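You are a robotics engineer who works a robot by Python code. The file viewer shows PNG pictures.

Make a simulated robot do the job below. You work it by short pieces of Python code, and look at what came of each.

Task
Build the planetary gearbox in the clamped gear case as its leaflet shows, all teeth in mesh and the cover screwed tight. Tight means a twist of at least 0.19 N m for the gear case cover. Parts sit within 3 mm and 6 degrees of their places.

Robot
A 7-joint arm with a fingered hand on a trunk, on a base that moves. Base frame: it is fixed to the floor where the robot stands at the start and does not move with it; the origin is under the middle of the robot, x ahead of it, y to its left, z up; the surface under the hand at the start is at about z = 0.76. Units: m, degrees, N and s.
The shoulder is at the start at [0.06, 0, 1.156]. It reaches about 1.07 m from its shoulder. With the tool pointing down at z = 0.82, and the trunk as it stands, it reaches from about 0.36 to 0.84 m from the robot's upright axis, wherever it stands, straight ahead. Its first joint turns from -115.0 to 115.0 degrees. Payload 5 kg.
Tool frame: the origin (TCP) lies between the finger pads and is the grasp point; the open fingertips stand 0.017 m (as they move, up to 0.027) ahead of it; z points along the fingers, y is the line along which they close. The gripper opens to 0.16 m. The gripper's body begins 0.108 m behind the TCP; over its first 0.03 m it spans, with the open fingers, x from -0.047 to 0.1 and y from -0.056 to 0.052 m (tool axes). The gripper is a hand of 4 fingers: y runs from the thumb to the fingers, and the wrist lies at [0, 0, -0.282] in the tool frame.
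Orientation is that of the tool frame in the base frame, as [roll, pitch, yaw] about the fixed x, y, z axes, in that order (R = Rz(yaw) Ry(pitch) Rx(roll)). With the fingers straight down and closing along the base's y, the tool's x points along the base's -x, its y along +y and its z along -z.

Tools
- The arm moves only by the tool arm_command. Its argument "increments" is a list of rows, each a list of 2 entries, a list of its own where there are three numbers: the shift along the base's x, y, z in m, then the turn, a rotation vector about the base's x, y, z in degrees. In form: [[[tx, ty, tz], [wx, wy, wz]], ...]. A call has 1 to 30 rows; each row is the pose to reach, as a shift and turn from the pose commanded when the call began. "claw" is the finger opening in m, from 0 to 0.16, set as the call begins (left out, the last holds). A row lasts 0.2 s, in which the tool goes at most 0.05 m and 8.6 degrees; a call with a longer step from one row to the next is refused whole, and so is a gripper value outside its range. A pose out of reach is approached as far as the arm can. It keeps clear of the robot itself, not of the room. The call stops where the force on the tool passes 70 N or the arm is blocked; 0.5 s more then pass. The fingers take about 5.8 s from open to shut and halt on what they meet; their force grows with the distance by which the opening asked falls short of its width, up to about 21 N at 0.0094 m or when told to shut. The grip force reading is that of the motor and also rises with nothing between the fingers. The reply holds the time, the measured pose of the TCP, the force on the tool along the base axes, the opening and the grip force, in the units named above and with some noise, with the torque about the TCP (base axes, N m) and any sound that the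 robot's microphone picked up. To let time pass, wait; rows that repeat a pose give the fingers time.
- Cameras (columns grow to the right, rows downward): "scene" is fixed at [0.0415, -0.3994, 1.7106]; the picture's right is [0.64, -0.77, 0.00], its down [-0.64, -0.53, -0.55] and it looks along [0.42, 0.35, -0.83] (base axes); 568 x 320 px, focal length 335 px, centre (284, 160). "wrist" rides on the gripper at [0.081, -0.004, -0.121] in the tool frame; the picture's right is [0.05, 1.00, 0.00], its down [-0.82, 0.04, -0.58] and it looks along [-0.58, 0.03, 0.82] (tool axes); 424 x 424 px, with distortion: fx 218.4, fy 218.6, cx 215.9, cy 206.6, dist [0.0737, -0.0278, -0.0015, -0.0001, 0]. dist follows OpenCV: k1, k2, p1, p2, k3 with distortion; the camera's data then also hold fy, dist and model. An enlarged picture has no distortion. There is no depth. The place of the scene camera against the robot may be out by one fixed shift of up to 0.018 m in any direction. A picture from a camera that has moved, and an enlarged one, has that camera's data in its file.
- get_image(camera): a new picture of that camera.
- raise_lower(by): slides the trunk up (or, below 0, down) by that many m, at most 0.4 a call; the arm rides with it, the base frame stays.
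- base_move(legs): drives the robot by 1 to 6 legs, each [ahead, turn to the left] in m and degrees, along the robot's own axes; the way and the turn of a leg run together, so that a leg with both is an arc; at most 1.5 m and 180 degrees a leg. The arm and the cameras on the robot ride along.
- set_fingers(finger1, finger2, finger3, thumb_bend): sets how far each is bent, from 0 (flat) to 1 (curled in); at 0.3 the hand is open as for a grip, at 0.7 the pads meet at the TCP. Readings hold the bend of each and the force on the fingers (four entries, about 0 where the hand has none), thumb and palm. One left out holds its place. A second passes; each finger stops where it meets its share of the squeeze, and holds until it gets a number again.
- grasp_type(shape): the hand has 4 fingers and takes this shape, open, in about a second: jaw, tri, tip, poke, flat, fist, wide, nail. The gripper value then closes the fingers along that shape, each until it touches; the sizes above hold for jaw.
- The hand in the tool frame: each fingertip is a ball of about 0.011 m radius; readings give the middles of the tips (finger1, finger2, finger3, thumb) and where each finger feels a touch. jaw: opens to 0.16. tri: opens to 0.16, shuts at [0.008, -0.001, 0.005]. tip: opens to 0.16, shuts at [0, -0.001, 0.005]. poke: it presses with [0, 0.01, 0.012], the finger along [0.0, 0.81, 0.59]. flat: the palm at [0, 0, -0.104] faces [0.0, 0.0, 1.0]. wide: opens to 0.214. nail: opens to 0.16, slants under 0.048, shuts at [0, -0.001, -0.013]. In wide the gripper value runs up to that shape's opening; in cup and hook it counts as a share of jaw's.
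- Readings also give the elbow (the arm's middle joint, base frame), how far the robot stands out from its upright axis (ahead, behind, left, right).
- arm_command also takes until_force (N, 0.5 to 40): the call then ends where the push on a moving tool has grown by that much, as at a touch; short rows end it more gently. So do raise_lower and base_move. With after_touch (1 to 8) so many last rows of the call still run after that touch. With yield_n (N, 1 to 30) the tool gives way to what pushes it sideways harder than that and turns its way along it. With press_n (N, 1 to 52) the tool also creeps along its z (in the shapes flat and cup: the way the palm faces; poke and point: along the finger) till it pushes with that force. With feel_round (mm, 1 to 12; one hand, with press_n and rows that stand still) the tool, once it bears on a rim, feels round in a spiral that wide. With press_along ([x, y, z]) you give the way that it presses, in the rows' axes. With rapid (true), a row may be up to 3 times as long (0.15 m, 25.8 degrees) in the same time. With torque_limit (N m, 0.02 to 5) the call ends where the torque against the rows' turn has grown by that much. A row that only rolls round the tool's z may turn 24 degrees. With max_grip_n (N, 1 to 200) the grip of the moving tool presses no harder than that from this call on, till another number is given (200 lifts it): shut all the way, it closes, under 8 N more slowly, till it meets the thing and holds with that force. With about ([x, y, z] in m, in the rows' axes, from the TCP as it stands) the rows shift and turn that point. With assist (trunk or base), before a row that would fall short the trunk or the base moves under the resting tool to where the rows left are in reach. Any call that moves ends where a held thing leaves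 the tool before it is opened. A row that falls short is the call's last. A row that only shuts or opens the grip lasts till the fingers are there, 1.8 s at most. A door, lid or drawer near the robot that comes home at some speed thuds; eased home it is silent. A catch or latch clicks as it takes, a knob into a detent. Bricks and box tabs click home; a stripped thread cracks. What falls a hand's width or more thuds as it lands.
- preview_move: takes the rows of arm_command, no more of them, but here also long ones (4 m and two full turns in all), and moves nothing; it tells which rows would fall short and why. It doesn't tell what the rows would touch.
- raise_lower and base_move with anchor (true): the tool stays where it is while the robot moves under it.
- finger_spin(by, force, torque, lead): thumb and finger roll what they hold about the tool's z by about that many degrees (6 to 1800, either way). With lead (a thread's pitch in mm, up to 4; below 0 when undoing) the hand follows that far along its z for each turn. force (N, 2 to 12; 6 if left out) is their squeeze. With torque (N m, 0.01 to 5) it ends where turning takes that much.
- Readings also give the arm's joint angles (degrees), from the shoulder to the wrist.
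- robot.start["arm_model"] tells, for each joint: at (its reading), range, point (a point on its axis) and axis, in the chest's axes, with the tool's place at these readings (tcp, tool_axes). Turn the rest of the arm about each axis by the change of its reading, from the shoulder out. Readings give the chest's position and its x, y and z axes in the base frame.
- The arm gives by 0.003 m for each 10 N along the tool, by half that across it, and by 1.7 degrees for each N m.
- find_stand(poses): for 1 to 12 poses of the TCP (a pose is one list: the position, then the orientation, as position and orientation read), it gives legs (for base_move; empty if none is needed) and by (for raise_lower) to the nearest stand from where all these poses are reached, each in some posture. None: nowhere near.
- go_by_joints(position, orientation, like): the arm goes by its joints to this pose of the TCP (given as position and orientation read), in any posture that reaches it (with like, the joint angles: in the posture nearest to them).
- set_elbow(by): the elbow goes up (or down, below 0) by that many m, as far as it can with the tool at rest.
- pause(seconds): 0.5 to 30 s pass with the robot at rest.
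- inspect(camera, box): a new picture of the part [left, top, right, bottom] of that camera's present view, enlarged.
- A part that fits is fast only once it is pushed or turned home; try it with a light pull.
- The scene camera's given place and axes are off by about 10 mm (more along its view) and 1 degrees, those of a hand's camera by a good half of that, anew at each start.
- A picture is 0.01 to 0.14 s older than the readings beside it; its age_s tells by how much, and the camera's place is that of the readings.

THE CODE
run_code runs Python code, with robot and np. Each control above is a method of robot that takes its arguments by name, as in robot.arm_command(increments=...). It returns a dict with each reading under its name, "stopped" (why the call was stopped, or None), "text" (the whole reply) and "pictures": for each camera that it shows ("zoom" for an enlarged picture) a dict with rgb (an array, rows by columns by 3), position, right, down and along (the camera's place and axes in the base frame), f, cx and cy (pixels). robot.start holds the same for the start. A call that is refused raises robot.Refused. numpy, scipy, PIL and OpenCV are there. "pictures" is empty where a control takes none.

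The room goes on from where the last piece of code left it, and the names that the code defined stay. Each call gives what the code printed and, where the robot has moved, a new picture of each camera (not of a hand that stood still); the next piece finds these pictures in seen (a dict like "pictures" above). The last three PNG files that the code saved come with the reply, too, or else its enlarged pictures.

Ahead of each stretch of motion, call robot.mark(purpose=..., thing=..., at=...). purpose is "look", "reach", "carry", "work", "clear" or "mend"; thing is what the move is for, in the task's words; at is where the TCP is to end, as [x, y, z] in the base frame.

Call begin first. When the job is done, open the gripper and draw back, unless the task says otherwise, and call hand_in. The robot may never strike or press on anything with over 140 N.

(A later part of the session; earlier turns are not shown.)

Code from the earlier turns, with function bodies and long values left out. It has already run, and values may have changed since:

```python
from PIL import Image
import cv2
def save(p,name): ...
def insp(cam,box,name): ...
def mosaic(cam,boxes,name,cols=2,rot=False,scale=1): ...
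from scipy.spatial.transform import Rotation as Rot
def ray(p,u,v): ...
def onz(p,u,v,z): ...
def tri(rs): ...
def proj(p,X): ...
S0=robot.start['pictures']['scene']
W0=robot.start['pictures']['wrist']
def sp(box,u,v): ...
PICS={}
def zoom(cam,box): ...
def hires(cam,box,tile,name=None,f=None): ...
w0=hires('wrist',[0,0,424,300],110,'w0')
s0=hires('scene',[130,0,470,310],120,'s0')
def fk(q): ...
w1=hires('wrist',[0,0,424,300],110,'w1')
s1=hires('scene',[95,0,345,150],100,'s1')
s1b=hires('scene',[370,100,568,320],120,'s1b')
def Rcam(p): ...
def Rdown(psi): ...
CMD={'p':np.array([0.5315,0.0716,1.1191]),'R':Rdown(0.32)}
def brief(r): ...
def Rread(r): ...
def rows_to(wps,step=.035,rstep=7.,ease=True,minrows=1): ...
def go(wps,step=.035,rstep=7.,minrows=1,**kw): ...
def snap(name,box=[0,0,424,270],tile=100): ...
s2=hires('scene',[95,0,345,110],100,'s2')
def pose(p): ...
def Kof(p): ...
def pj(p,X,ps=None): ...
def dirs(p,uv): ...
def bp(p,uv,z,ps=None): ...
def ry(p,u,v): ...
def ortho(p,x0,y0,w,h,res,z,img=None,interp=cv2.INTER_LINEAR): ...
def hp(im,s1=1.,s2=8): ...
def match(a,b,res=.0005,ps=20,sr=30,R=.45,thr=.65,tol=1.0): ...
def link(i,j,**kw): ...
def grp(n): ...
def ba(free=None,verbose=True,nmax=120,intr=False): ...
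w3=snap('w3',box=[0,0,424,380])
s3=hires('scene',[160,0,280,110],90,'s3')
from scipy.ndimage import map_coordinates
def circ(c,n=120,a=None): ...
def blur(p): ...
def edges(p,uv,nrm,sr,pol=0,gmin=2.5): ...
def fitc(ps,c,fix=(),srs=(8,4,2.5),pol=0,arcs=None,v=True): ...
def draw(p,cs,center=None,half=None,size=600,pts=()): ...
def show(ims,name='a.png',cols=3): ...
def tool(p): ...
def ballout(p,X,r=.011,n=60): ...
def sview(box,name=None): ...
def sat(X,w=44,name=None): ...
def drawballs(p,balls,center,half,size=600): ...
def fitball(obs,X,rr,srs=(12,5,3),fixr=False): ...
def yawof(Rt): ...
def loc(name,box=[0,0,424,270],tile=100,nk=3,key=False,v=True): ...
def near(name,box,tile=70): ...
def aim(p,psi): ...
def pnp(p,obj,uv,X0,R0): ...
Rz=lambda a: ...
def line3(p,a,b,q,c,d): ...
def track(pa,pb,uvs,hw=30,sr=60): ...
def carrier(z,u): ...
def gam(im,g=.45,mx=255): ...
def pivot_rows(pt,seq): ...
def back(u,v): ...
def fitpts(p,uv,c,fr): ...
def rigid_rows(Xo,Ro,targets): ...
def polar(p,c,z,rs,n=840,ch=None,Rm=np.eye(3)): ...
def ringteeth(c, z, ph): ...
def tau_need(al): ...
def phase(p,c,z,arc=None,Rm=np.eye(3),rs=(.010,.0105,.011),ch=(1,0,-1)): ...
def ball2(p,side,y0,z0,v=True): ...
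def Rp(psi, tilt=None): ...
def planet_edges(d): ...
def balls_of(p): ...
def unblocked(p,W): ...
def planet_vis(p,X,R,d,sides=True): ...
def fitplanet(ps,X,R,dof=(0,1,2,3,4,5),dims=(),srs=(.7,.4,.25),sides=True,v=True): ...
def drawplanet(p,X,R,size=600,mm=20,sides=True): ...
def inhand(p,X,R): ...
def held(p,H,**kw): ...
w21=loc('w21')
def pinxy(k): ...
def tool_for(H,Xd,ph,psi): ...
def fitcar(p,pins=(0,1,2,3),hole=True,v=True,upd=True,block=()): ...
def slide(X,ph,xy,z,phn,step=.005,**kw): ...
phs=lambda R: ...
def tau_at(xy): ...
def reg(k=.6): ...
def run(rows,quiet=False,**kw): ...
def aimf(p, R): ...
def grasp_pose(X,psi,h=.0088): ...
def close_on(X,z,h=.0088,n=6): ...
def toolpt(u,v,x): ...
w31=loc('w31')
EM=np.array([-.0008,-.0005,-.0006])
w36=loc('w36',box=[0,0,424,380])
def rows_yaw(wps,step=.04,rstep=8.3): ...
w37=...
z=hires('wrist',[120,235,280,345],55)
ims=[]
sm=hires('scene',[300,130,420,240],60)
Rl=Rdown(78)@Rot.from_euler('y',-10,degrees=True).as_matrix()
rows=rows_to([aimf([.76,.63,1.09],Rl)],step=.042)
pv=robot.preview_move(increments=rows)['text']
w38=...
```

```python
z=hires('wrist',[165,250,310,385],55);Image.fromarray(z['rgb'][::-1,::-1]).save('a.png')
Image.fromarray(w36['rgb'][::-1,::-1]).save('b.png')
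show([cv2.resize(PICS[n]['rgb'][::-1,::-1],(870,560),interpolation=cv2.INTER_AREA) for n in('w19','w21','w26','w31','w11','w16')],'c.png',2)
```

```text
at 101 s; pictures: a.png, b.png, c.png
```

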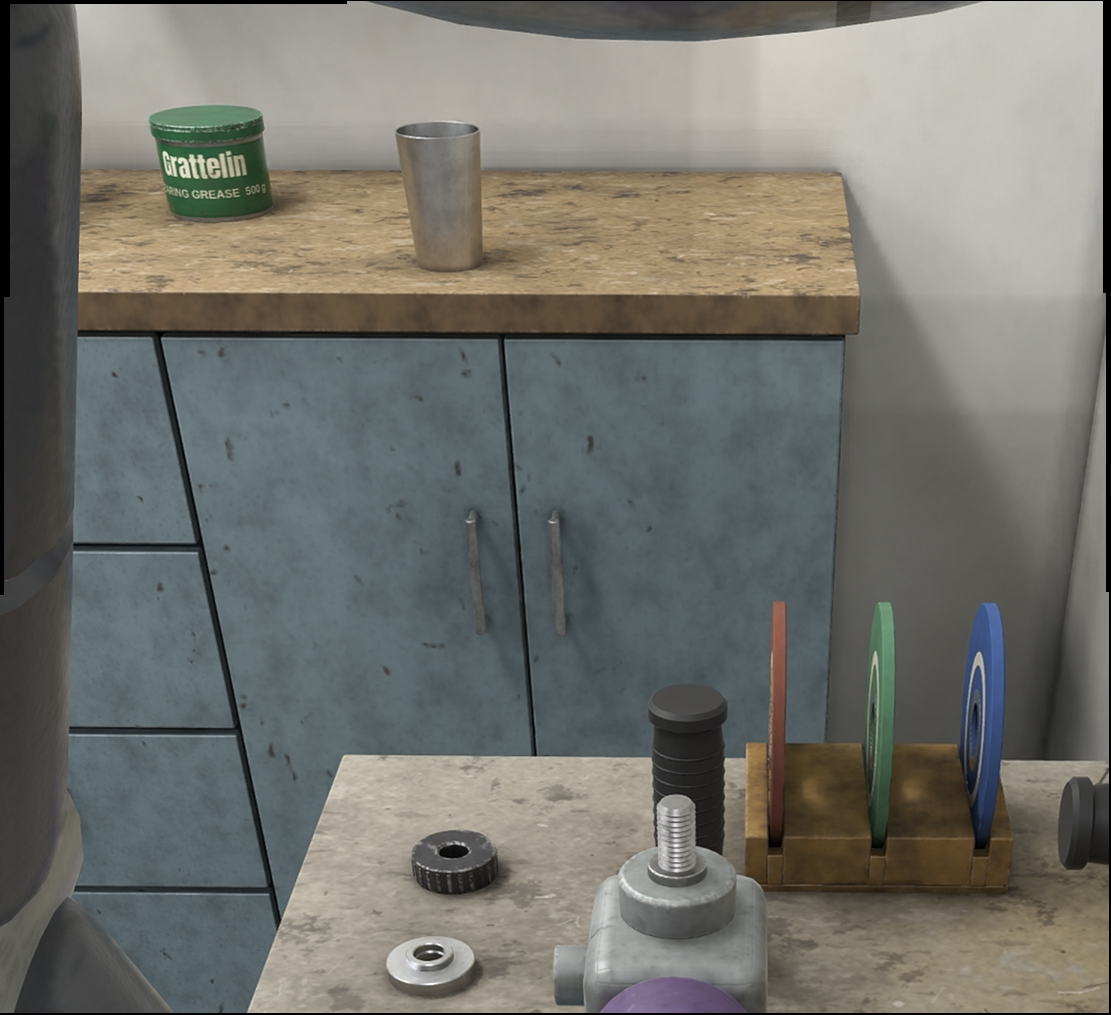

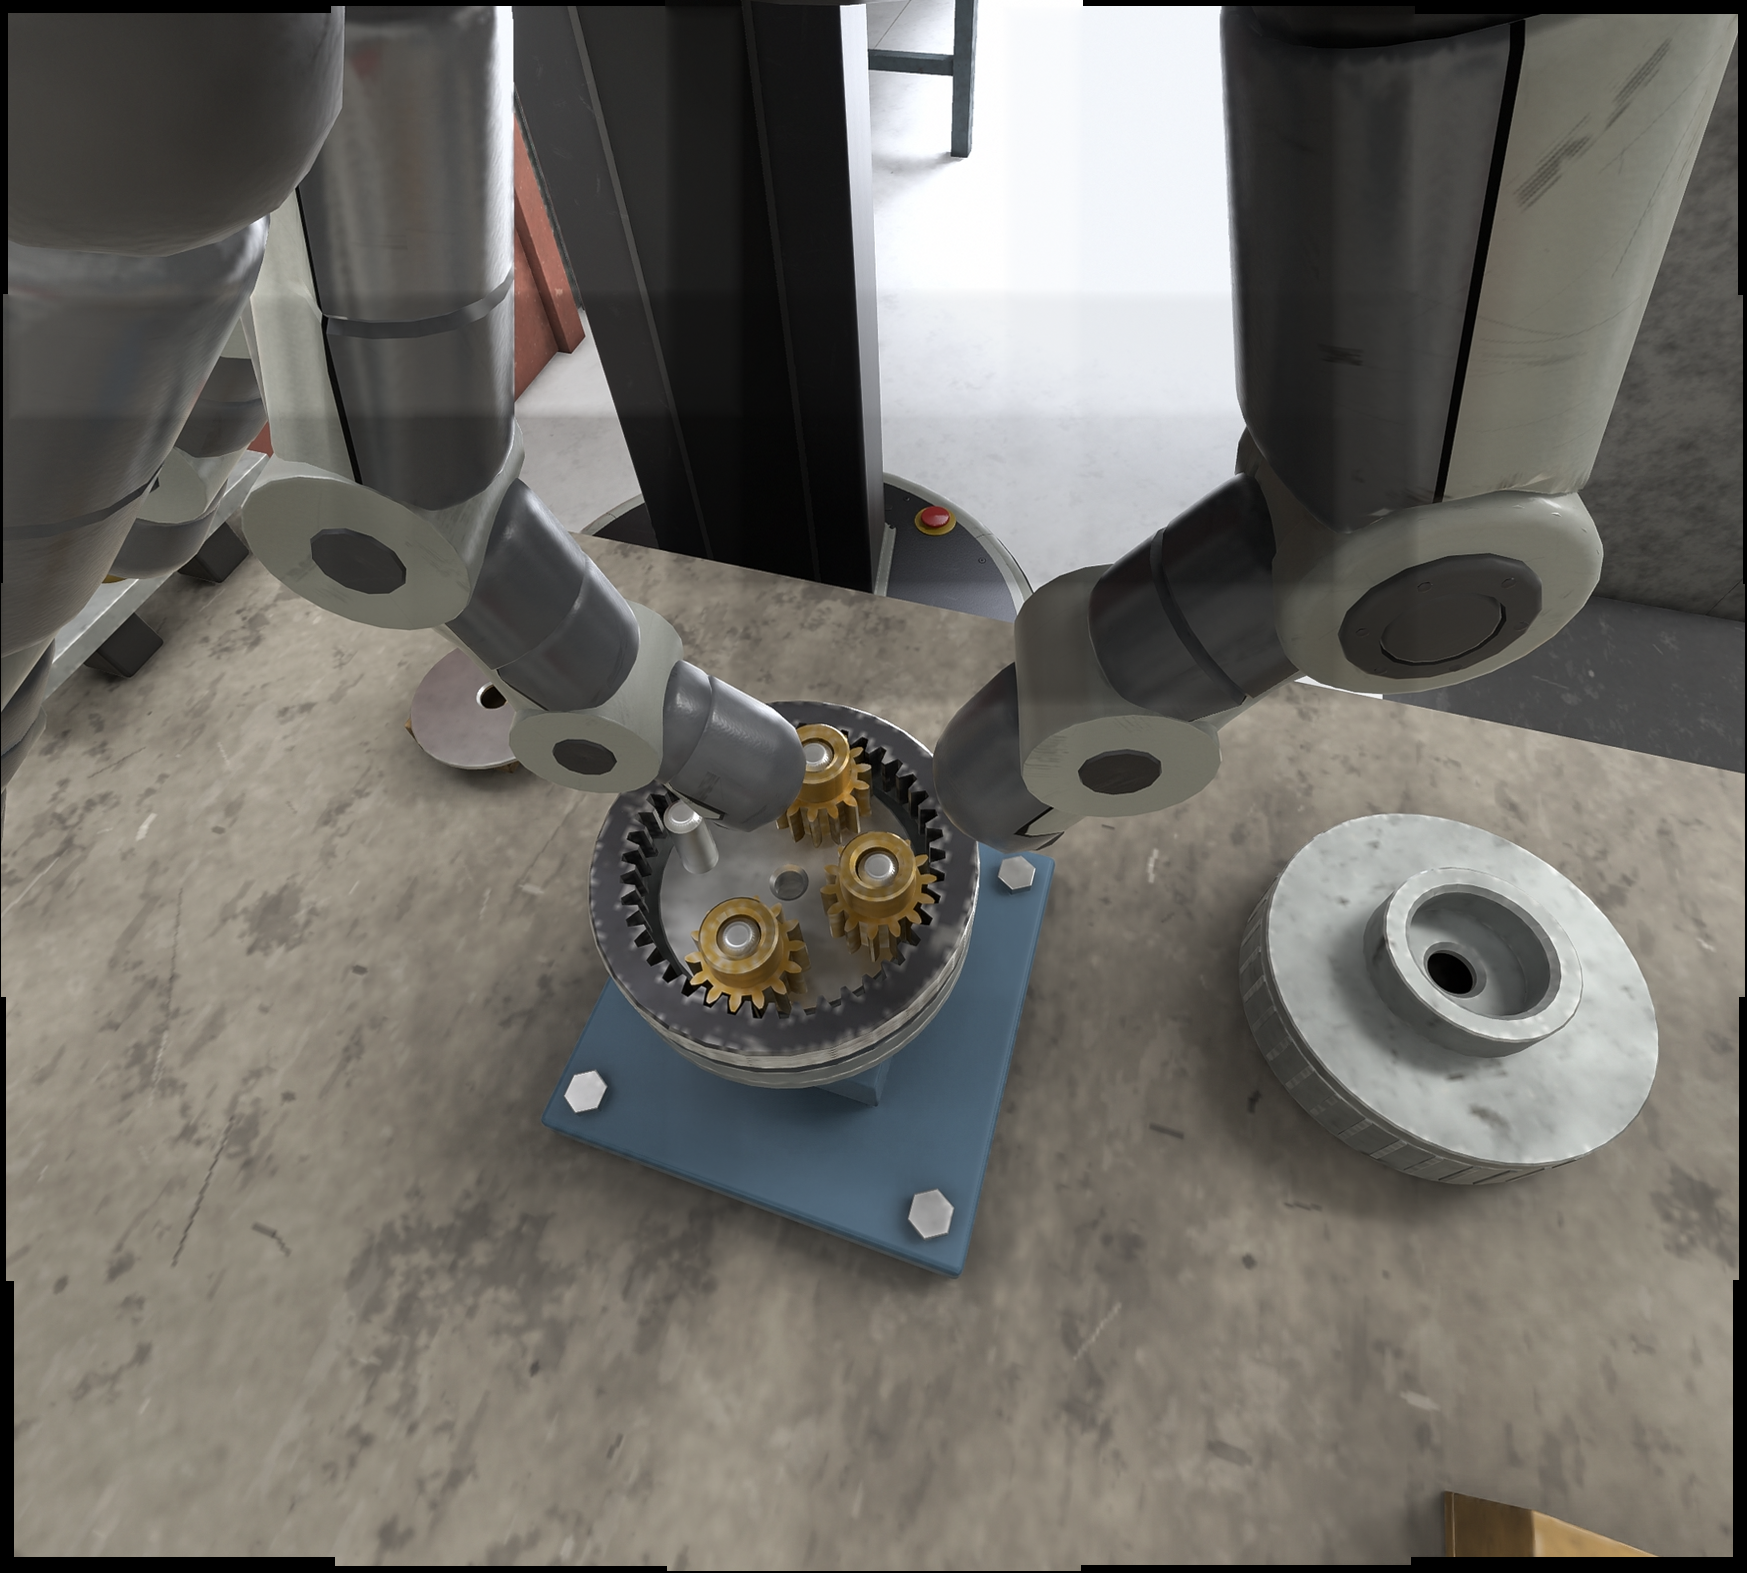

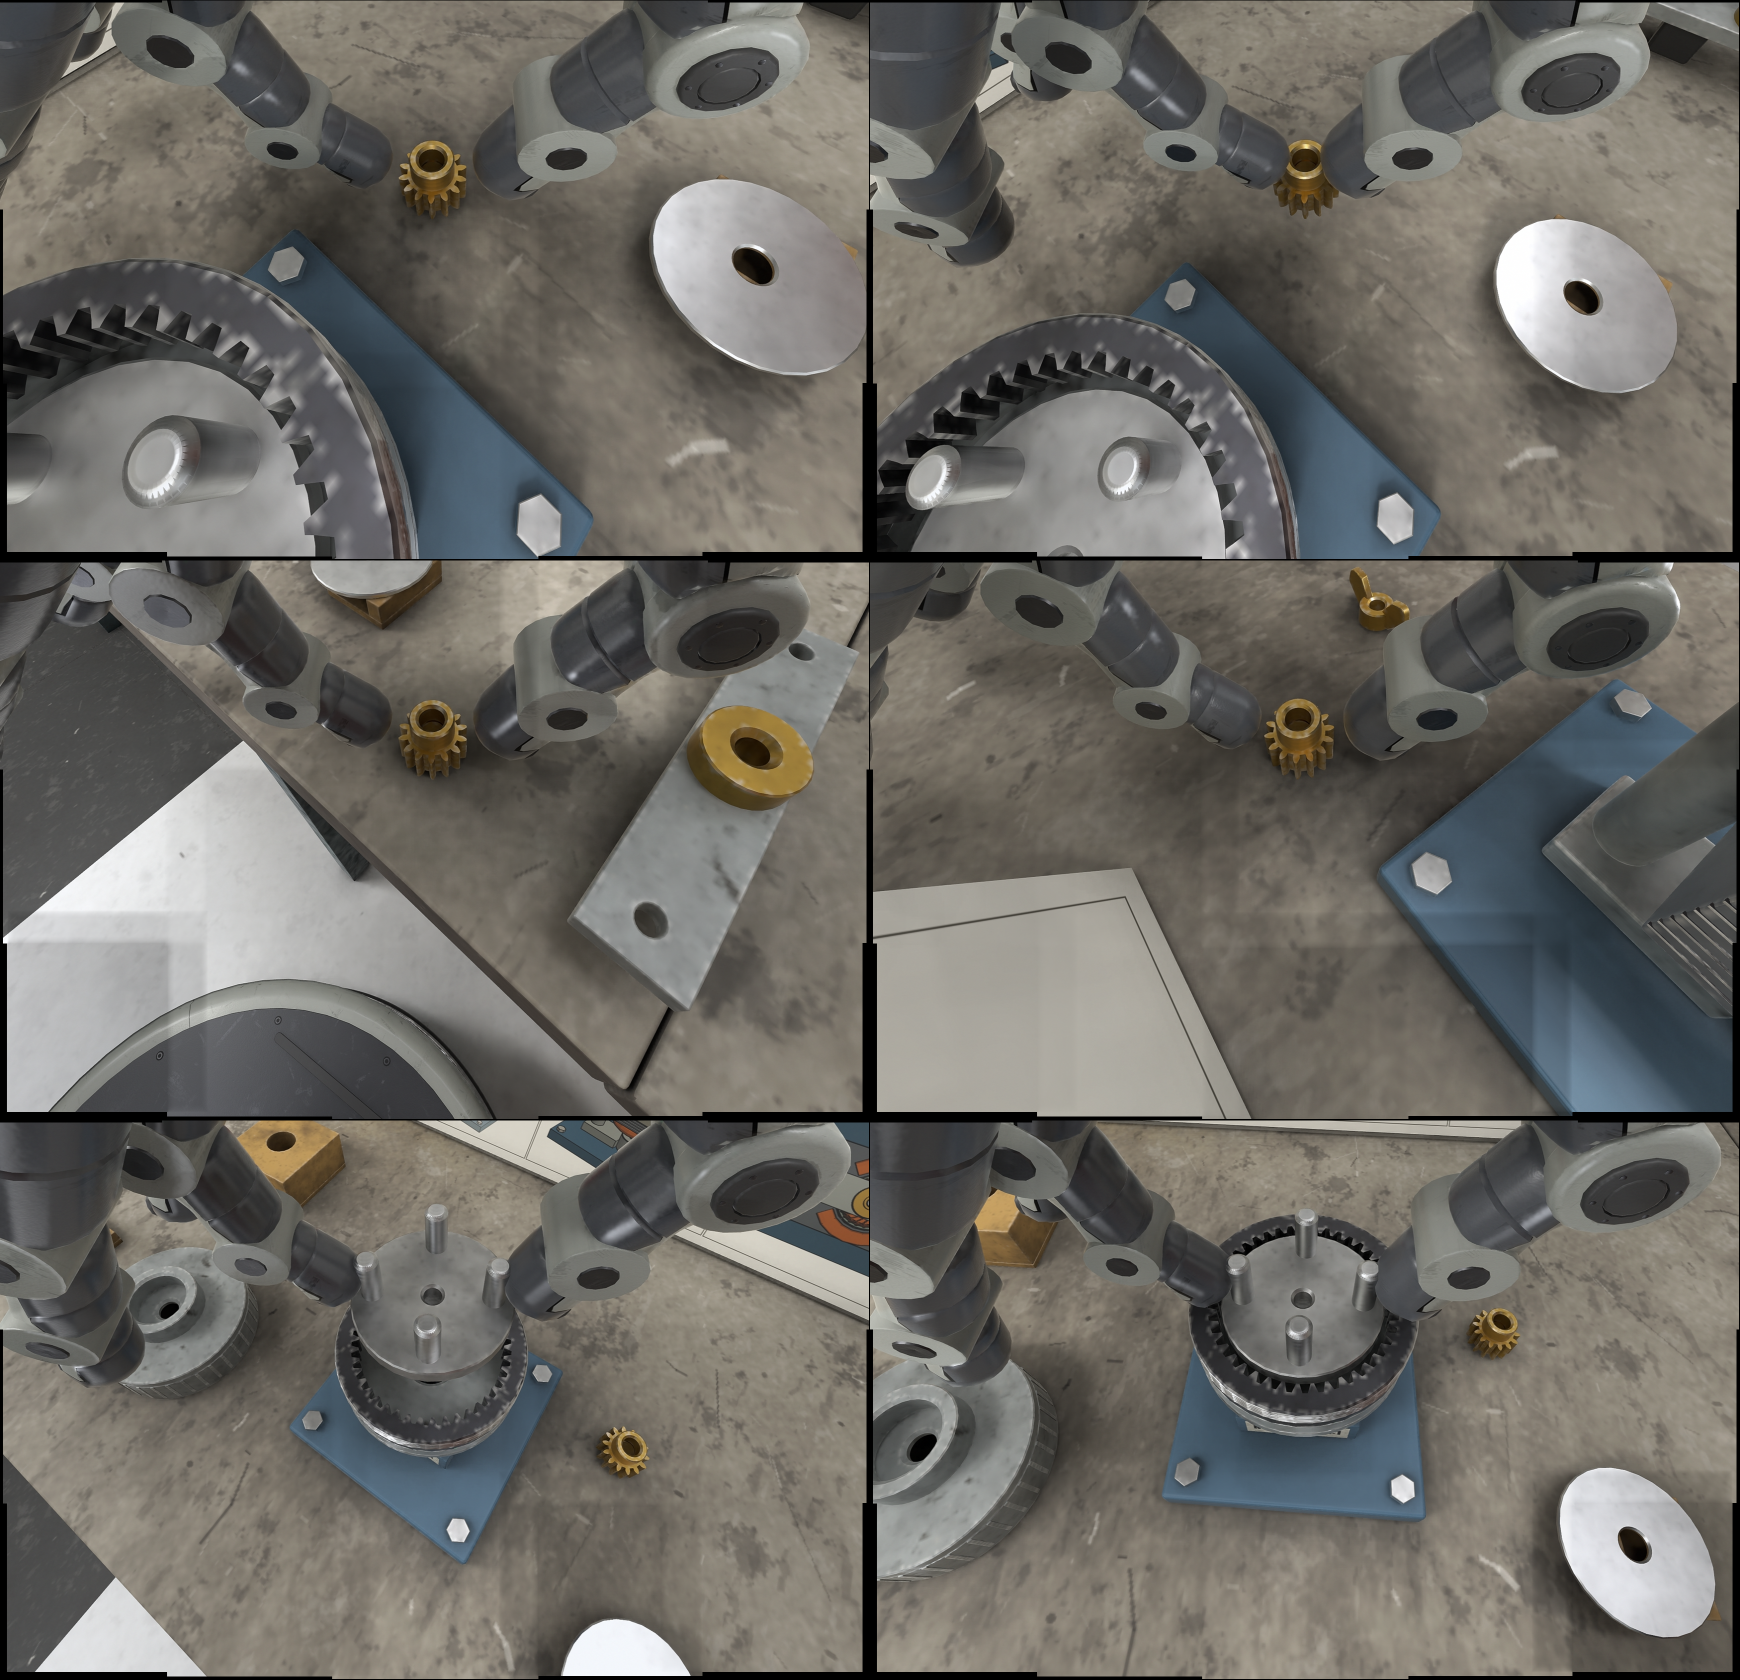

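```python
import os
print(sorted(f for f in os.listdir('.') if 'zoom' not in f))
q=dict(W0);C,Rw=pose(w21);q.update(position=C,right=Rw[:,0],down=Rw[:,1],along=Rw[:,2])
print(onz(q,247,380,.765))
print('base plate corner',bp(s0,(1470,790),.762),'top corners',tri([ry(s0,1048,209),ray(W0,257,345)]))
```

```text
['.link', '.mark', '.new', '.shown', 'a.png', 'b.png', 'c.png', 'now.json', 'pics', 'printed.txt']
[ 0.9603 -0.0985  0.765 ]
base plate corner [[ 0.8164 -0.4256  0.762 ]] top corners (array([ 0.8383, -0.0111,  1.0318]), [np.float64(0.00015111771806159593), np.float64(0.0001511177180617053)])
at 101 s; pictures: none, as the robot has not moved
```

```python
fs=sorted((f for f in os.listdir('pics') if 'wrist' in f and f.endswith('.png')));print(fs)
```

```text
['000_wrist.png', '001_wrist.png', '035_wrist.png', '067_wrist.png', '100_wrist.png', '101_wrist.png', '1028_wrist.png', '102_wrist.png', '1054_wrist.png', '1106_wrist.png', '110_wrist.png', '1140_wrist.png', '1192_wrist.png', '172_wrist.png', '230_wrist.png', '254_wrist.png', '301_wrist.png', '302_wrist.png', '333_wrist.png', '359_wrist.png', '385_wrist.png', '412_wrist.png', '442_wrist.png', '469_wrist.png', '496_wrist.png', '532_wrist.png', '558_wrist.png', '586_wrist.png', '612_wrist.png', '642_wrist.png', '664_wrist.png', '685_wrist.png', '707_wrist.png', '734_wrist.png', '760_wrist.png', '786_wrist.png', '812_wrist.png', '836_wrist.png', '882_wrist.png', '908_wrist.png', '934_wrist.png', '938_wrist.png', '959_wrist.png', '981_wrist.png']
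at 101 s; pictures: none, as the robot has not moved
```

```python
ims=[cv2.resize(np.array(Image.open(f'pics/{n}_wrist.png').convert('RGB'))[300:410,120:310],None,fx=4.5,fy=4.5,interpolation=cv2.INTER_CUBIC) for n in(642,664,685,707)]
show(ims,'a.png',2)
```

```text
at 101 s; pictures: a.png
```

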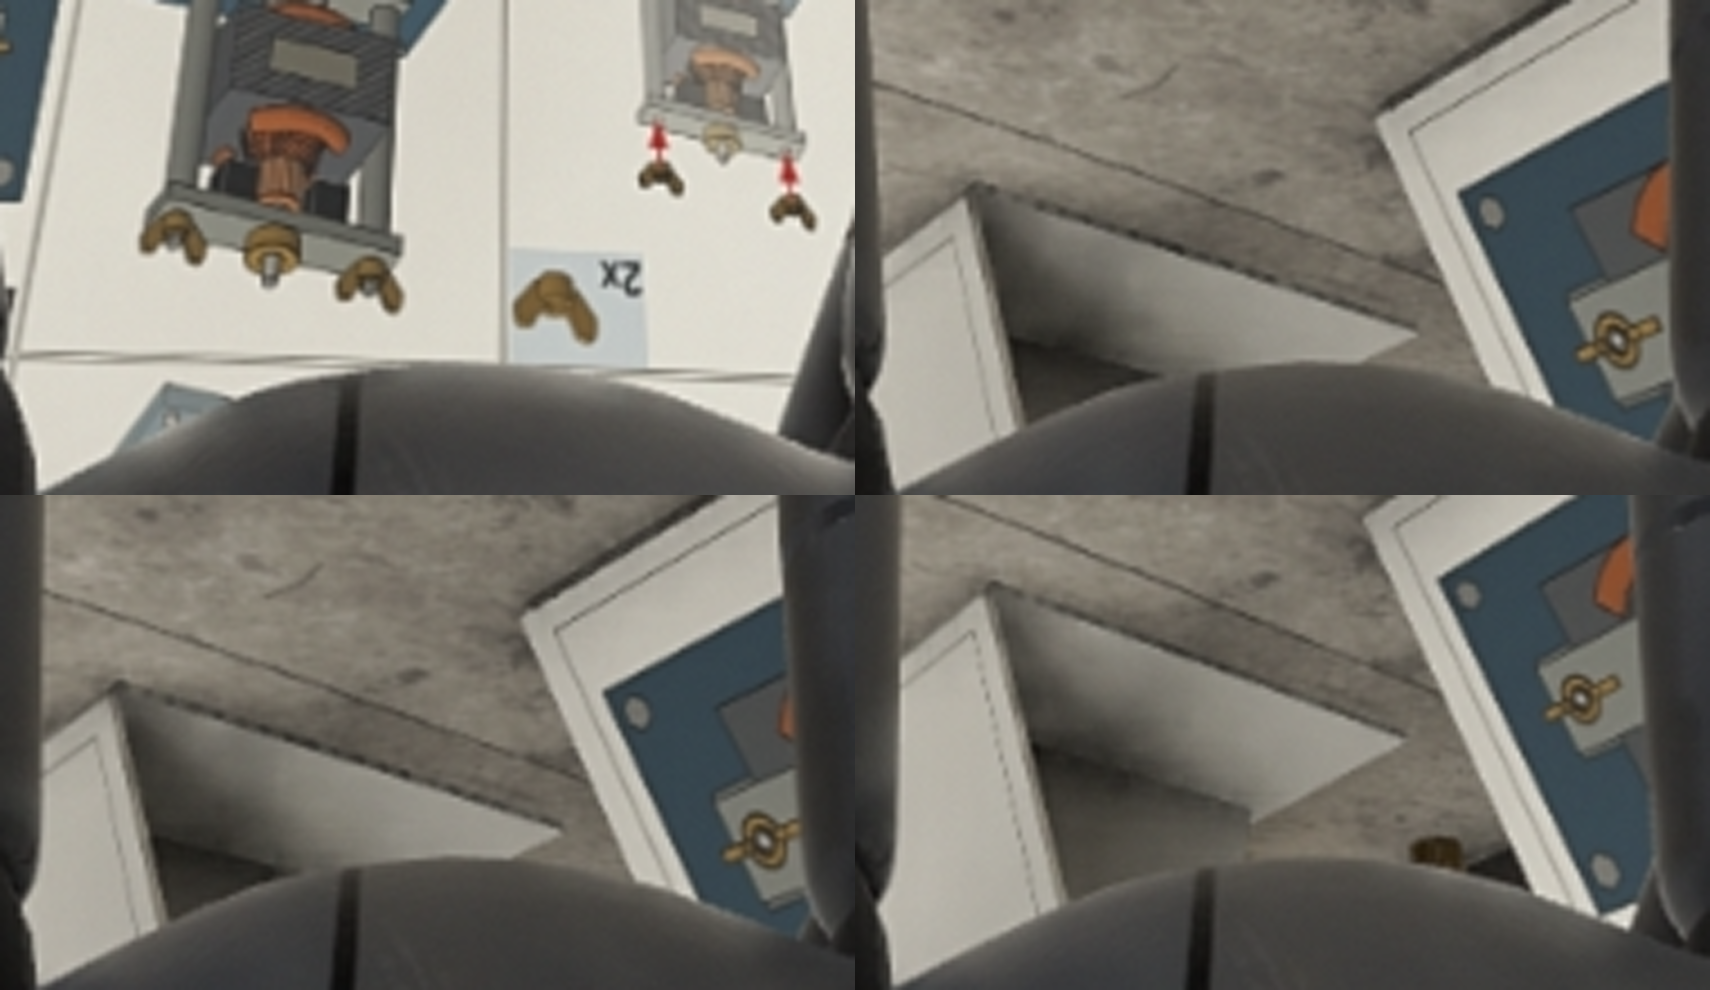

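```python
nb=np.array([np.cos(np.radians(-10.17)),np.sin(np.radians(-10.17)),0]);lb=np.array([-nb[1],nb[0],0])
def bf(P): P=np.array(P).ravel();return np.round([P@nb,P@lb,P[2]],3)
P4=onz(q,249.3,376.3,.76);dd=P4-C;dd[2]=0;P4=P4+.012*dd/np.linalg.norm(dd);print('planet',P4,bf(P4))
H38,W38=w38['rgb'].shape[:2];f38=lambda u,v:(W38-1-u,H38-1-v)
print('front edge',bf(bp(w38,f38(399,1123),.76)),'rail foot',bf(bp(w38,f38(1641,1143),.76)),bf(bp(s1b,(855,523),.76)),bf(bp(s1b,(410,205),.76)))
def ond(p,uv,dep): o,d=ry(p,*uv);return o+d*(dep-o@nb)/(d@nb)
dep=bp(w38,f38(1641,1143),.76)[0]@nb
print('rail top',bf(ond(w38,f38(1740,1075),dep)))
zt=ond(w38,f38(1740,1075),dep)[2];print('rail back',bf(bp(s1b,(475,140),zt)),bf(bp(s1b,(930,452),zt)))
Sx=dict(S0);Sx['C'],Sx['Rw']=pose(s0)
W1=dict(W0);C1,R1_=pose(w1);W1.update(position=C1,right=R1_[:,0],down=R1_[:,1],along=R1_[:,2])
a=tri([ry(s1,1412,115),ray(W1,208,342)]);print('motor leaflet top',a,bf(a[0]))
a=tri([ry(s0,1048,209),ray(W1,162,317)]);print('gear leaflet top',a,bf(a[0]))
print('base plate rear',bf(bp(s0,(1470,790),.762)),'strut',bf(onz(q,120+(1252-855)/4.5,300+(808-495)/4.5,.762)))
# room corner, from two views
o1,d1=ry(w38,*f38(1062,300));o2,d2=ry(w37,*f38(836,200));s=np.linalg.solve(np.c_[d1[:2],-d2[:2]],(o2-o1)[:2]);print('room corner',bf(o1+s[0]*d1))
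print('leg',bp(s0,[(470,916),(497,898),(455,897)],0))
```

```text
planet [ 0.9712 -0.1027  0.76  ] [0.974 0.07  0.76 ]
front edge [0.416 0.842 0.76 ] rail foot [1.003 0.842 0.76 ] [ 1.    -0.581  0.76 ] [ 1.002 -0.249  0.76 ]
rail top [1.003 0.842 0.829]
rail back [ 1.019 -0.256  0.829] [ 1.016 -0.574  0.829]
motor leaflet top (array([0.928 , 0.0809, 1.0295]), [np.float64(0.0007047846995182981), np.float64(0.0007047846995184241)]) [0.899 0.244 1.03 ]
gear leaflet top (array([ 0.8493, -0.0055,  1.0241]), [np.float64(0.0011505961957876973), np.float64(0.0011505961957872745)]) [0.837 0.145 1.024]
base plate rear [ 0.879 -0.275  0.762] strut [0.869 0.06  0.762]
room corner [1.041 2.784 0.476]
leg [[0.5197 0.4096 0.    ]
 [0.558  0.4014 0.    ]
 [0.5267 0.442  0.    ]]
at 101 s; pictures: none, as the robot has not moved
```

```python
def wb(d,l,z): return d*nb+l*lb+[0,0,z]
robot.mark(purpose='reach',thing='fourth planet gear',at=[.97,-.10,.79])
r=go([aimf([.69,.17,1.10],Rp(26))],step=.044)
r0=r
r=robot.base_move(legs=[[.14,-20]]);print(r['text'])
CMD['p']=np.array(r['position'])-EM;CMD['R']=Rz(np.degrees(np.arctan2(r['chest axes'][0][1],r['chest axes'][0][0])-np.arctan2(r0['chest axes'][0][1],r0['chest axes'][0][0])))@CMD['R']
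if not r['stopped']:
    rows=rows_to([aimf(wb(.92,.07,1.085),Rp(5))])
    pv=robot.preview_move(increments=rows)['text'];print(len(rows),pv)
    if pv.startswith('every'):
        r=run(rows)
        w39=loc('w39',box=[0,0,424,390]);Image.fromarray(w39['rgb']).save('a.png')
        s39=hires('scene',[290,0,470,130],100,'s39');s39['C'],s39['Rw']=pose(s0);save(s39,'b.png')
```

```text
stopped=None; t=103.7; position=[0.6881, 0.1678, 1.0994]; orientation=[177.0, 0.2, -154.5]; ft_force=[-1.0, 0.3, -0.3]; moment=[0.01, 0.01, 0.0]; grip_width=0.025; finger_force=0.0; finger forces=[0.0, 0.1, 0.1, 0.0, 0.1, 0.0]; fingertips=[[0.0302, 0.125, -0.0138], [0.0009, 0.0245, 0.0068], [-0.03, 0.1247, -0.0155], [0.0005, -0.0265, 0.005]]; joint angles=[-6.2, 19.0, -12.3, 96.2, -15.1, 78.8, -145.8]
    {"joints allow a turn about the tool's z of": [360.0, -30.0]}
   cmd [0.6908 0.1705 1.1006]
t: 105.4
position: [0.7807, -0.0564, 1.0972]
orientation: [177.1, 0.2, -174.7]
ft_force: [-0.2, 0.2, 1.2]
moment: [0.01, 0.0, -0.01]
grip_width: 0.025
finger_force: 0.1
shape: tip
bend: [0.01, 0.63, 0.01, 0.64]
finger forces: [0.1, 0.0, 0.1, 0.0, 0.0, 0.0]
fingertips: [[0.0302, 0.125, -0.0138], [0.0009, 0.0245, 0.0068], [-0.03, 0.1247, -0.0155], [0.0005, -0.0265, 0.005]]
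joint angles: [-6.2, 19.2, -12.2, 96.0, -15.2, 78.8, -145.8]
elbow: [0.4454, 0.0956, 1.5079]
trunk travel left (down, up): [-0.765, 0.225]
robot x, y, heading: [0.2317, 0.1645, -19.9]
stands out: [0.659, 0.302, 0.345, 0.345]
chest position: [0.2345, 0.1622, 1.1555]
chest axes: [[0.941, -0.3384, -0.0006], [0.3384, 0.941, 0.0001], [0.0005, -0.0003, 1.0]]
7 every row is in reach
fingertips at the last pose, as now bent (base frame): [[0.879, 0.028, 1.107], [0.916, -0.069, 1.08], [0.938, 0.032, 1.108], [0.92, -0.119, 1.081]]
stopped=None; t=107.2; position=[0.9181, -0.0926, 1.0852]; orientation=[177.0, 0.2, -175.6]; ft_force=[0.2, 0.6, 0.4]; moment=[-0.02, 0.02, -0.01]; grip_width=0.025; finger_force=0.1; finger forces=[0.0, 0.1, 0.0, 0.0, 0.0, 0.0]; fingertips=[[0.0302, 0.125, -0.0138], [0.0009, 0.0245, 0.0068], [-0.03, 0.1247, -0.0155], [0.0005, -0.0265, 0.005]]; joint angles=[-3.5, 41.5, -10.0, 62.4, -18.4, 93.2, -148.3]
    {"joints allow a turn about the tool's z of": [360.0, -30.0]}
   cmd [ 0.9187 -0.093   1.0856]
w39 {'w1': 0, 'w31': 0, 'w0': 0} [] tcp [ 917.69  -92.66 1085.48] yaw 4.42 tilt [-0.03  2.97] -read [-0.  0. -0.] -cmd [-1.   0.4 -0.1]
at 107 s; pictures: scene, wrist, a.png, b.png
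```

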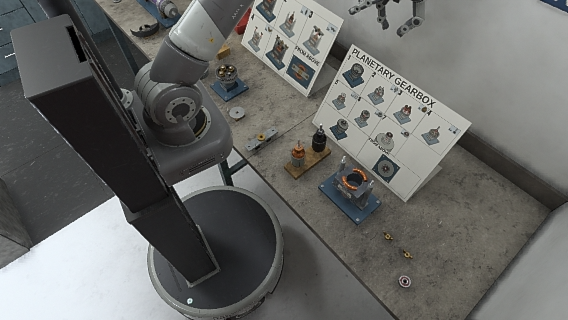

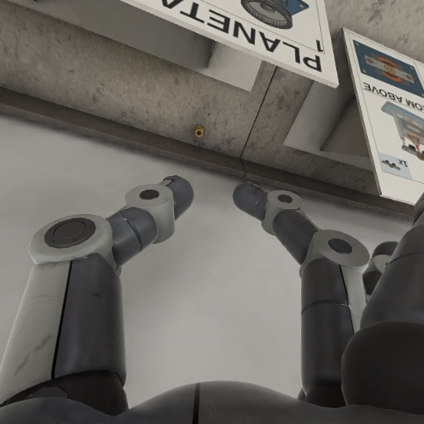

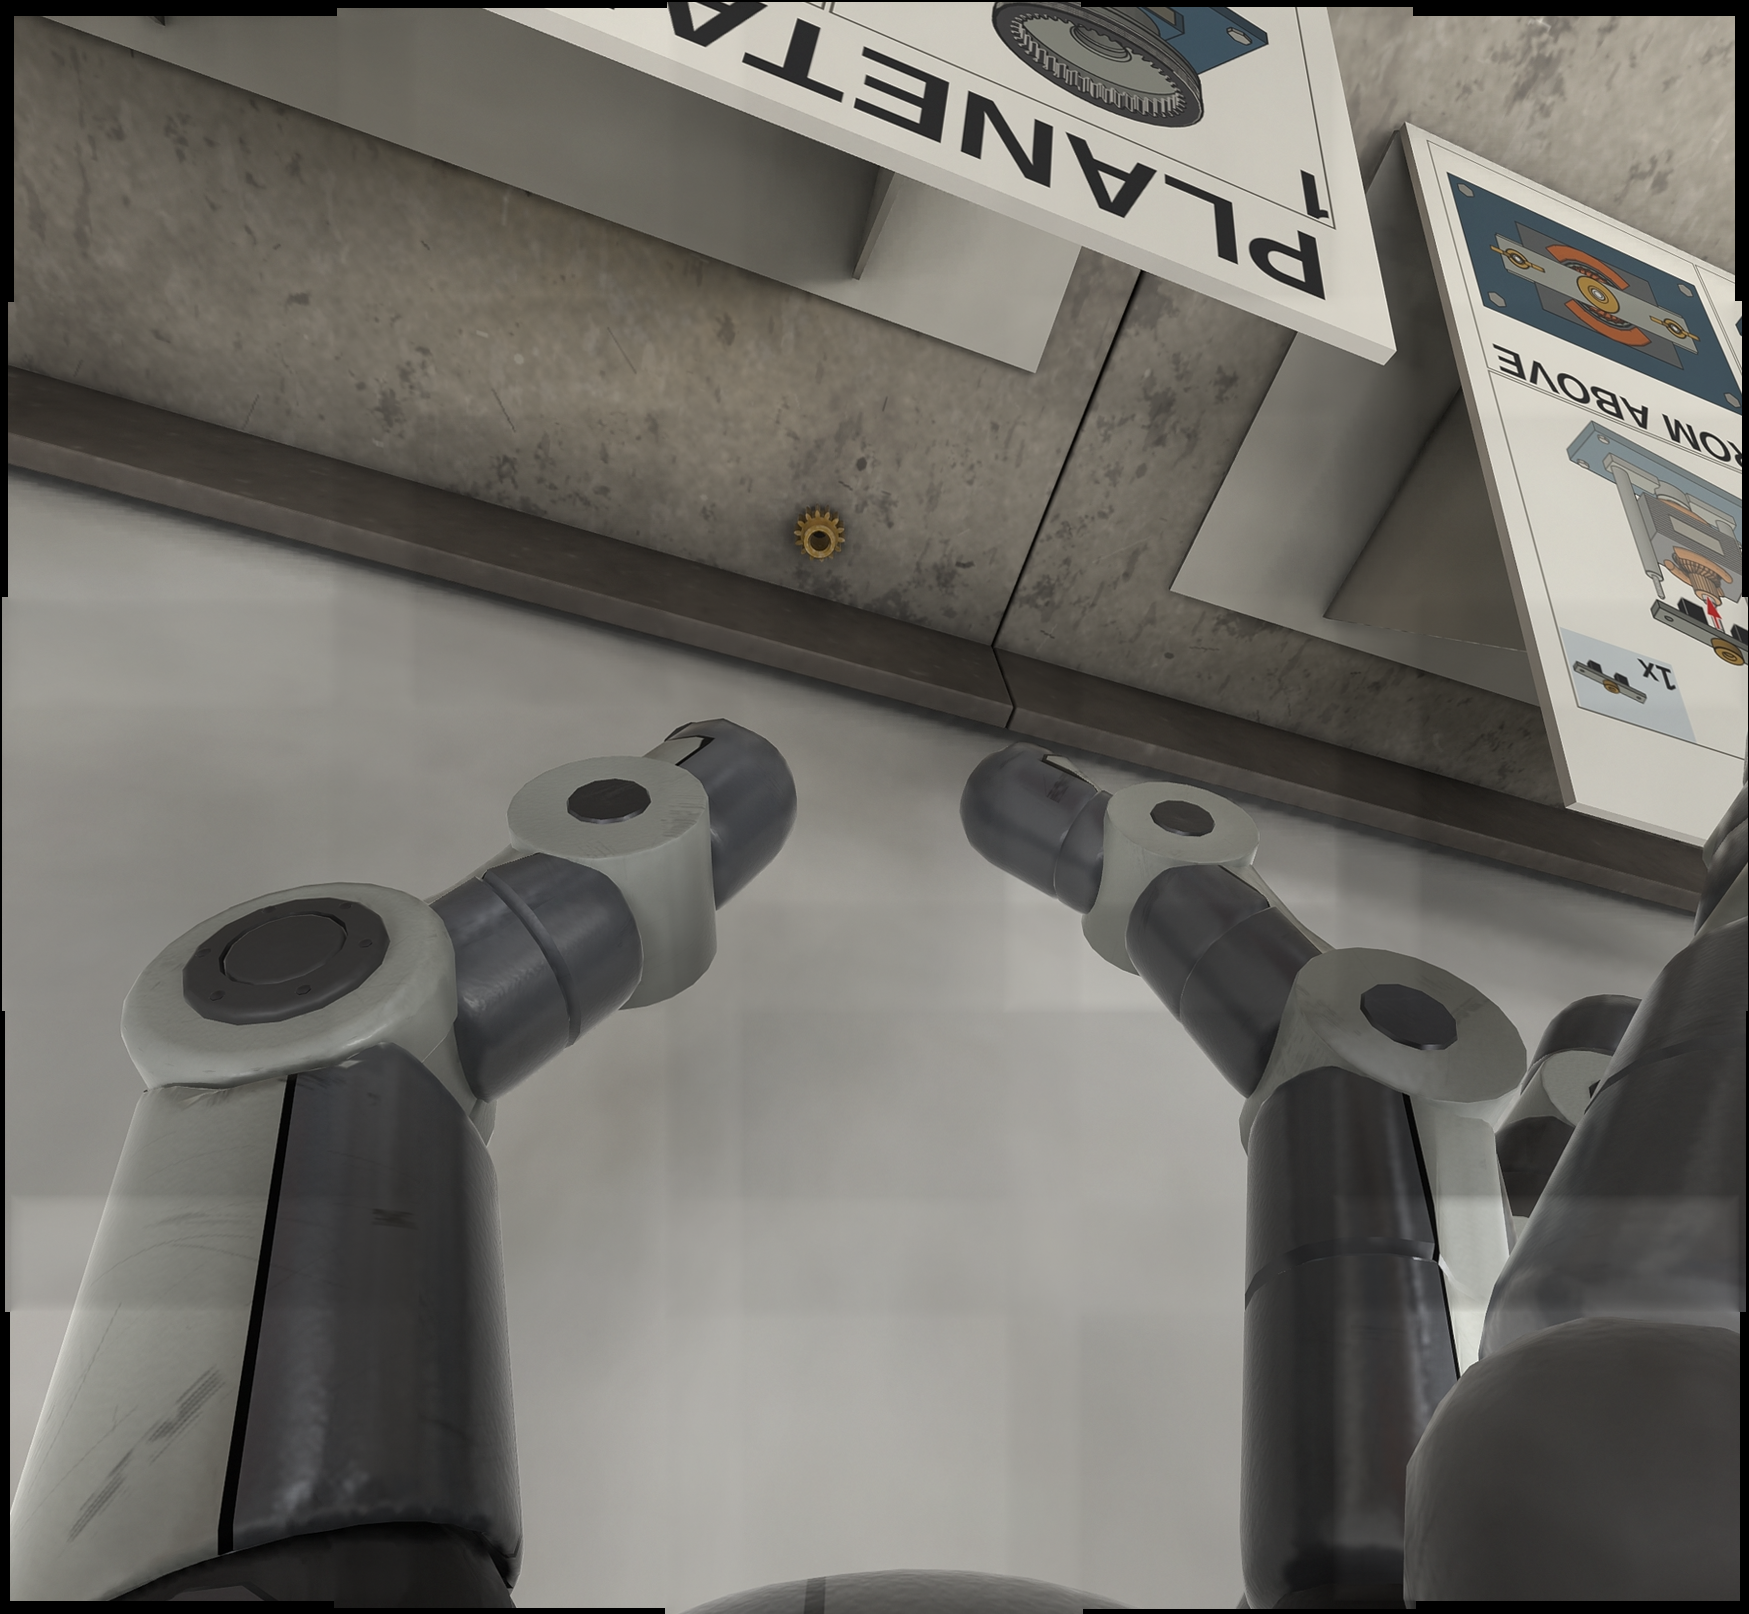

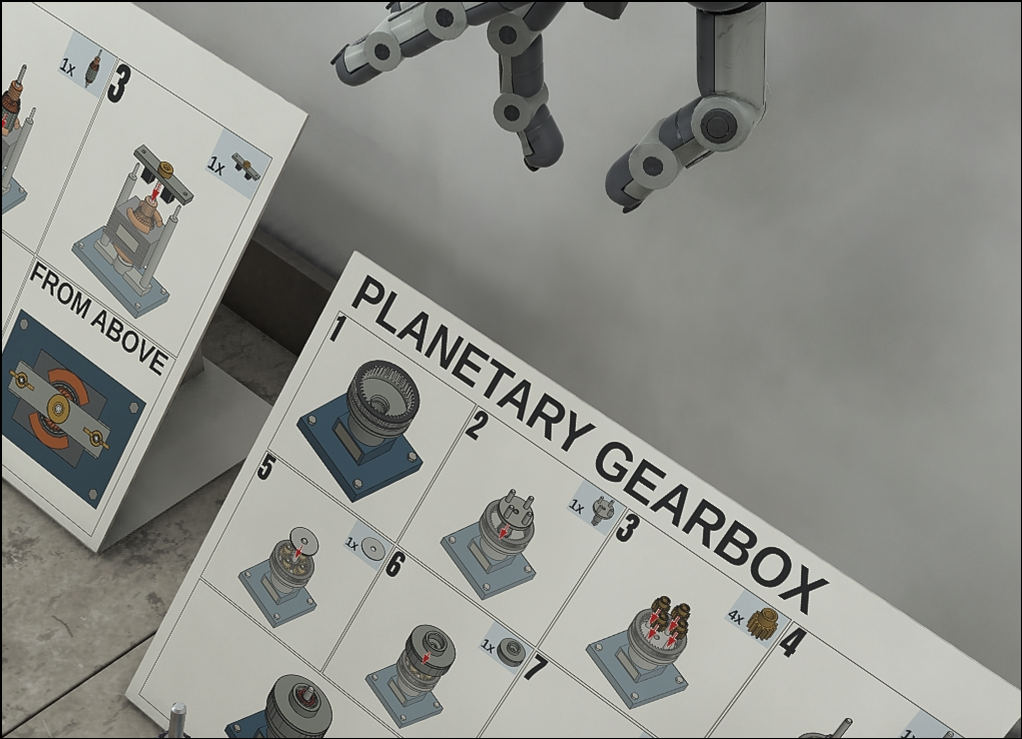

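```python
z39=near('z39',[165,97,235,167])
g=bp(w39,(819,541),.7805)[0];ph=phase(z39,g,.772);print(g,ph)
X4,R4=fitplanet([z39],[*g[:2],.7721],Rz(ph[0]),dof=(0,1,5),srs=(1,.6,.4));print(bf(X4))
print('rail foot',bf(bp(w39,(993,647),.76)),'top',bf(ond(w39,(1015,708),1.002)),'back',bf(bp(w39,(1008,728),.83)))
print('plate',bf(bp(w39,(1036,373),.763)),'strut',bf(bp(w39,(857,279),.763)),'plate2',bf(bp(w39,(1171,589),.763)),'strut2',bf(bp(w39,(1324,616),.763)))
a=tri([ry(w39,1396,351),ry(s39,355,250)]);print('gear top',bf(a[0]),a[1],bf(bp(w39,(1384,365),a[0][2]-.002)))
a=tri([ry(w39,1577,803),ry(s39,308,113)]);print('motor top',bf(a[0]),a[1])
print('motor foot',bf(bp(w39,(1407,123),.765)),'strut line',bf(bp(w39,(892,172),.763)))
o,d=ry(w39,1530,652);print('strut2 edge',bf(o+d*(bf(bp(w39,(1324,616),.763))[1]-o@lb)/(d@lb)))
# wrist size from the start picture
for P,rr in (([.4295,-.117,1.40],.06),):
    im=s0['rgb'][:560,560:1100].copy()
    for zt_,rr in((-.282,.06),(-.21,.04),(-.17,.045)):
        for u in pj(s0,circ([.4301,-.117,1.1185-zt_,rr],60)): cv2.circle(im,(int(u[0]-560),int(u[1])),1,(255,0,0),-1)
show([cv2.resize(im,(800,800)),drawplanet(z39,X4,R4,800)])
```

```text
[ 0.9672 -0.0992  0.7805] (np.float64(10.59790601311422), np.float64(9.738001623761575))
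planet [967.4  -99.27 772.1 ] phase 10.37 lean [0. 0.] n 220 med 0.32 {}
[0.97  0.073 0.772]
rail foot [1.002 0.174 0.76 ] top [1.002 0.174 0.829] back [1.012 0.174 0.83 ]
plate [0.878 0.145 0.763] strut [0.868 0.061 0.763] plate2 [0.947 0.248 0.763] strut2 [0.937 0.33  0.763]
gear top [0.836 0.144 1.026] [np.float64(0.0004085086098522075), np.float64(0.00040850860985216256)] [0.838 0.145 1.024]
motor top [0.905 0.246 1.026] [np.float64(0.00018565844640009192), np.float64(0.00018565844640018413)]
motor foot [0.755 0.248 0.765] strut line [0.83  0.064 0.763]
strut2 edge [0.9   0.33  0.893]
at 107 s; pictures: a.png
```

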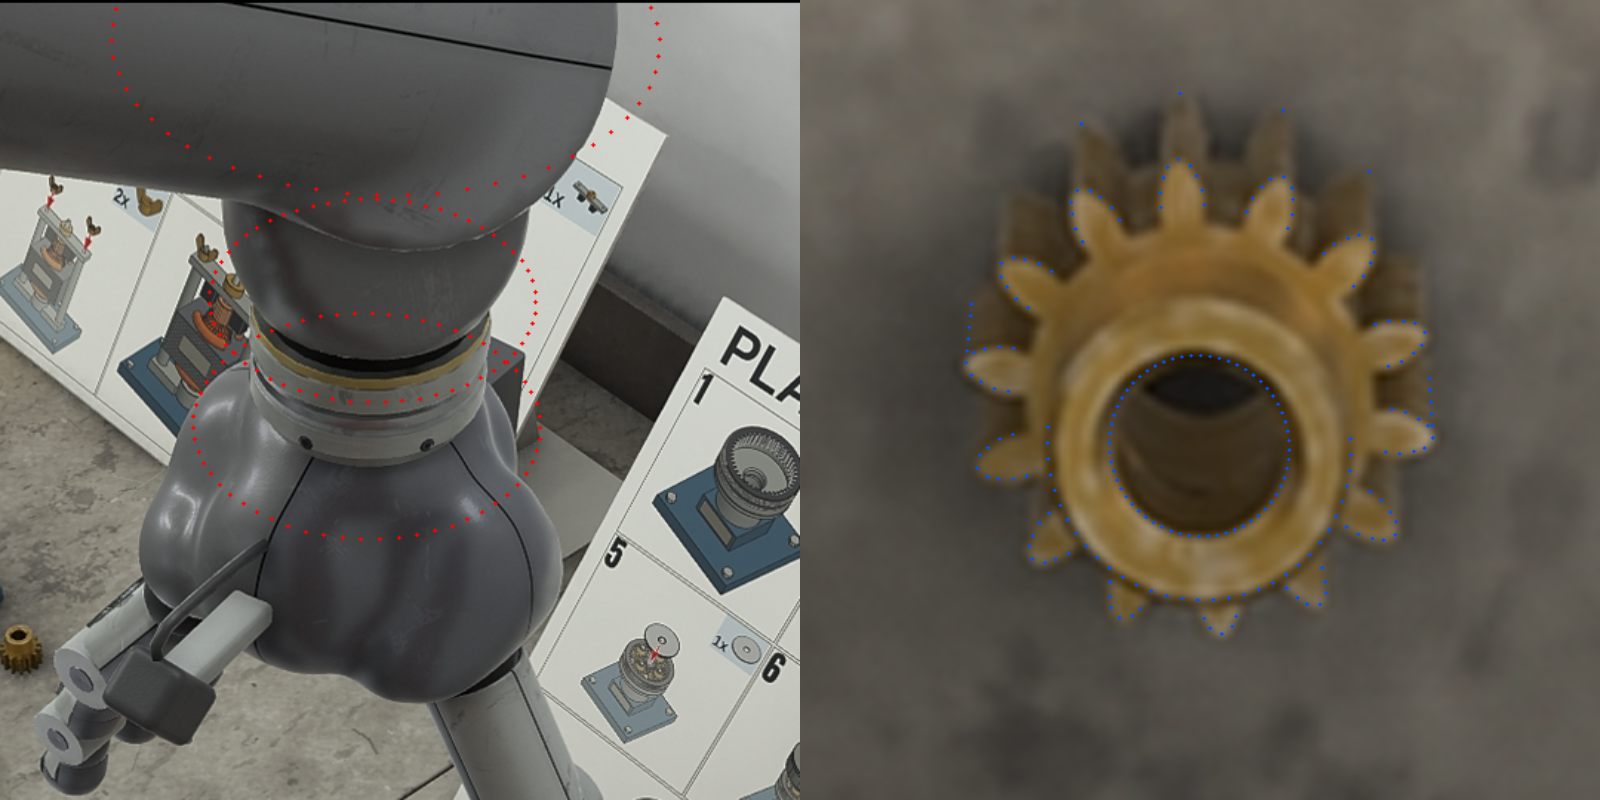

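```python
def azprofile(p,a0,a1,e0,e1):
    az=np.radians(np.linspace(a0,a1,600));el=np.radians(np.linspace(e1,e0,300));A,E=np.meshgrid(az,el)
    D=np.stack([np.cos(A)*np.cos(E),np.sin(A)*np.cos(E),np.sin(E)],-1).reshape(-1,3);uv=pj(p,pose(p)[0]+D)
    im=np.stack([map_coordinates(p['rgb'][...,k].astype(float),[uv[:,1],uv[:,0]],order=1) for k in range(3)],-1).reshape(300,600,3)
    g=np.gradient(np.median(im.mean(2),0));k=abs(g[100:500]).argmax()+100
    im=np.clip((im-im.mean())*2+128,0,255).astype(np.uint8).copy();im[::10,k]=[255,0,0];return az[k],im
out=[]
for p,dd in((w38,d1),(w37,d2)):
    a=np.degrees(np.arctan2(dd[1],dd[0]));e=np.degrees(np.arcsin(dd[2]));out.append(azprofile(p,a-2,a+2,e-3,e+7))
D1,D2=[np.array([np.cos(o[0]),np.sin(o[0]),0]) for o in out];s=np.linalg.solve(np.c_[D1[:2],-D2[:2]],(o2-o1)[:2]);print(bf(o1+s[0]*D1))
show([o[1] for o in out]);save(zoom('wrist',[170,125,260,215]),'b.png')
```

```text
[1.019 2.717 1.196]
at 107 s; pictures: a.png, b.png
```

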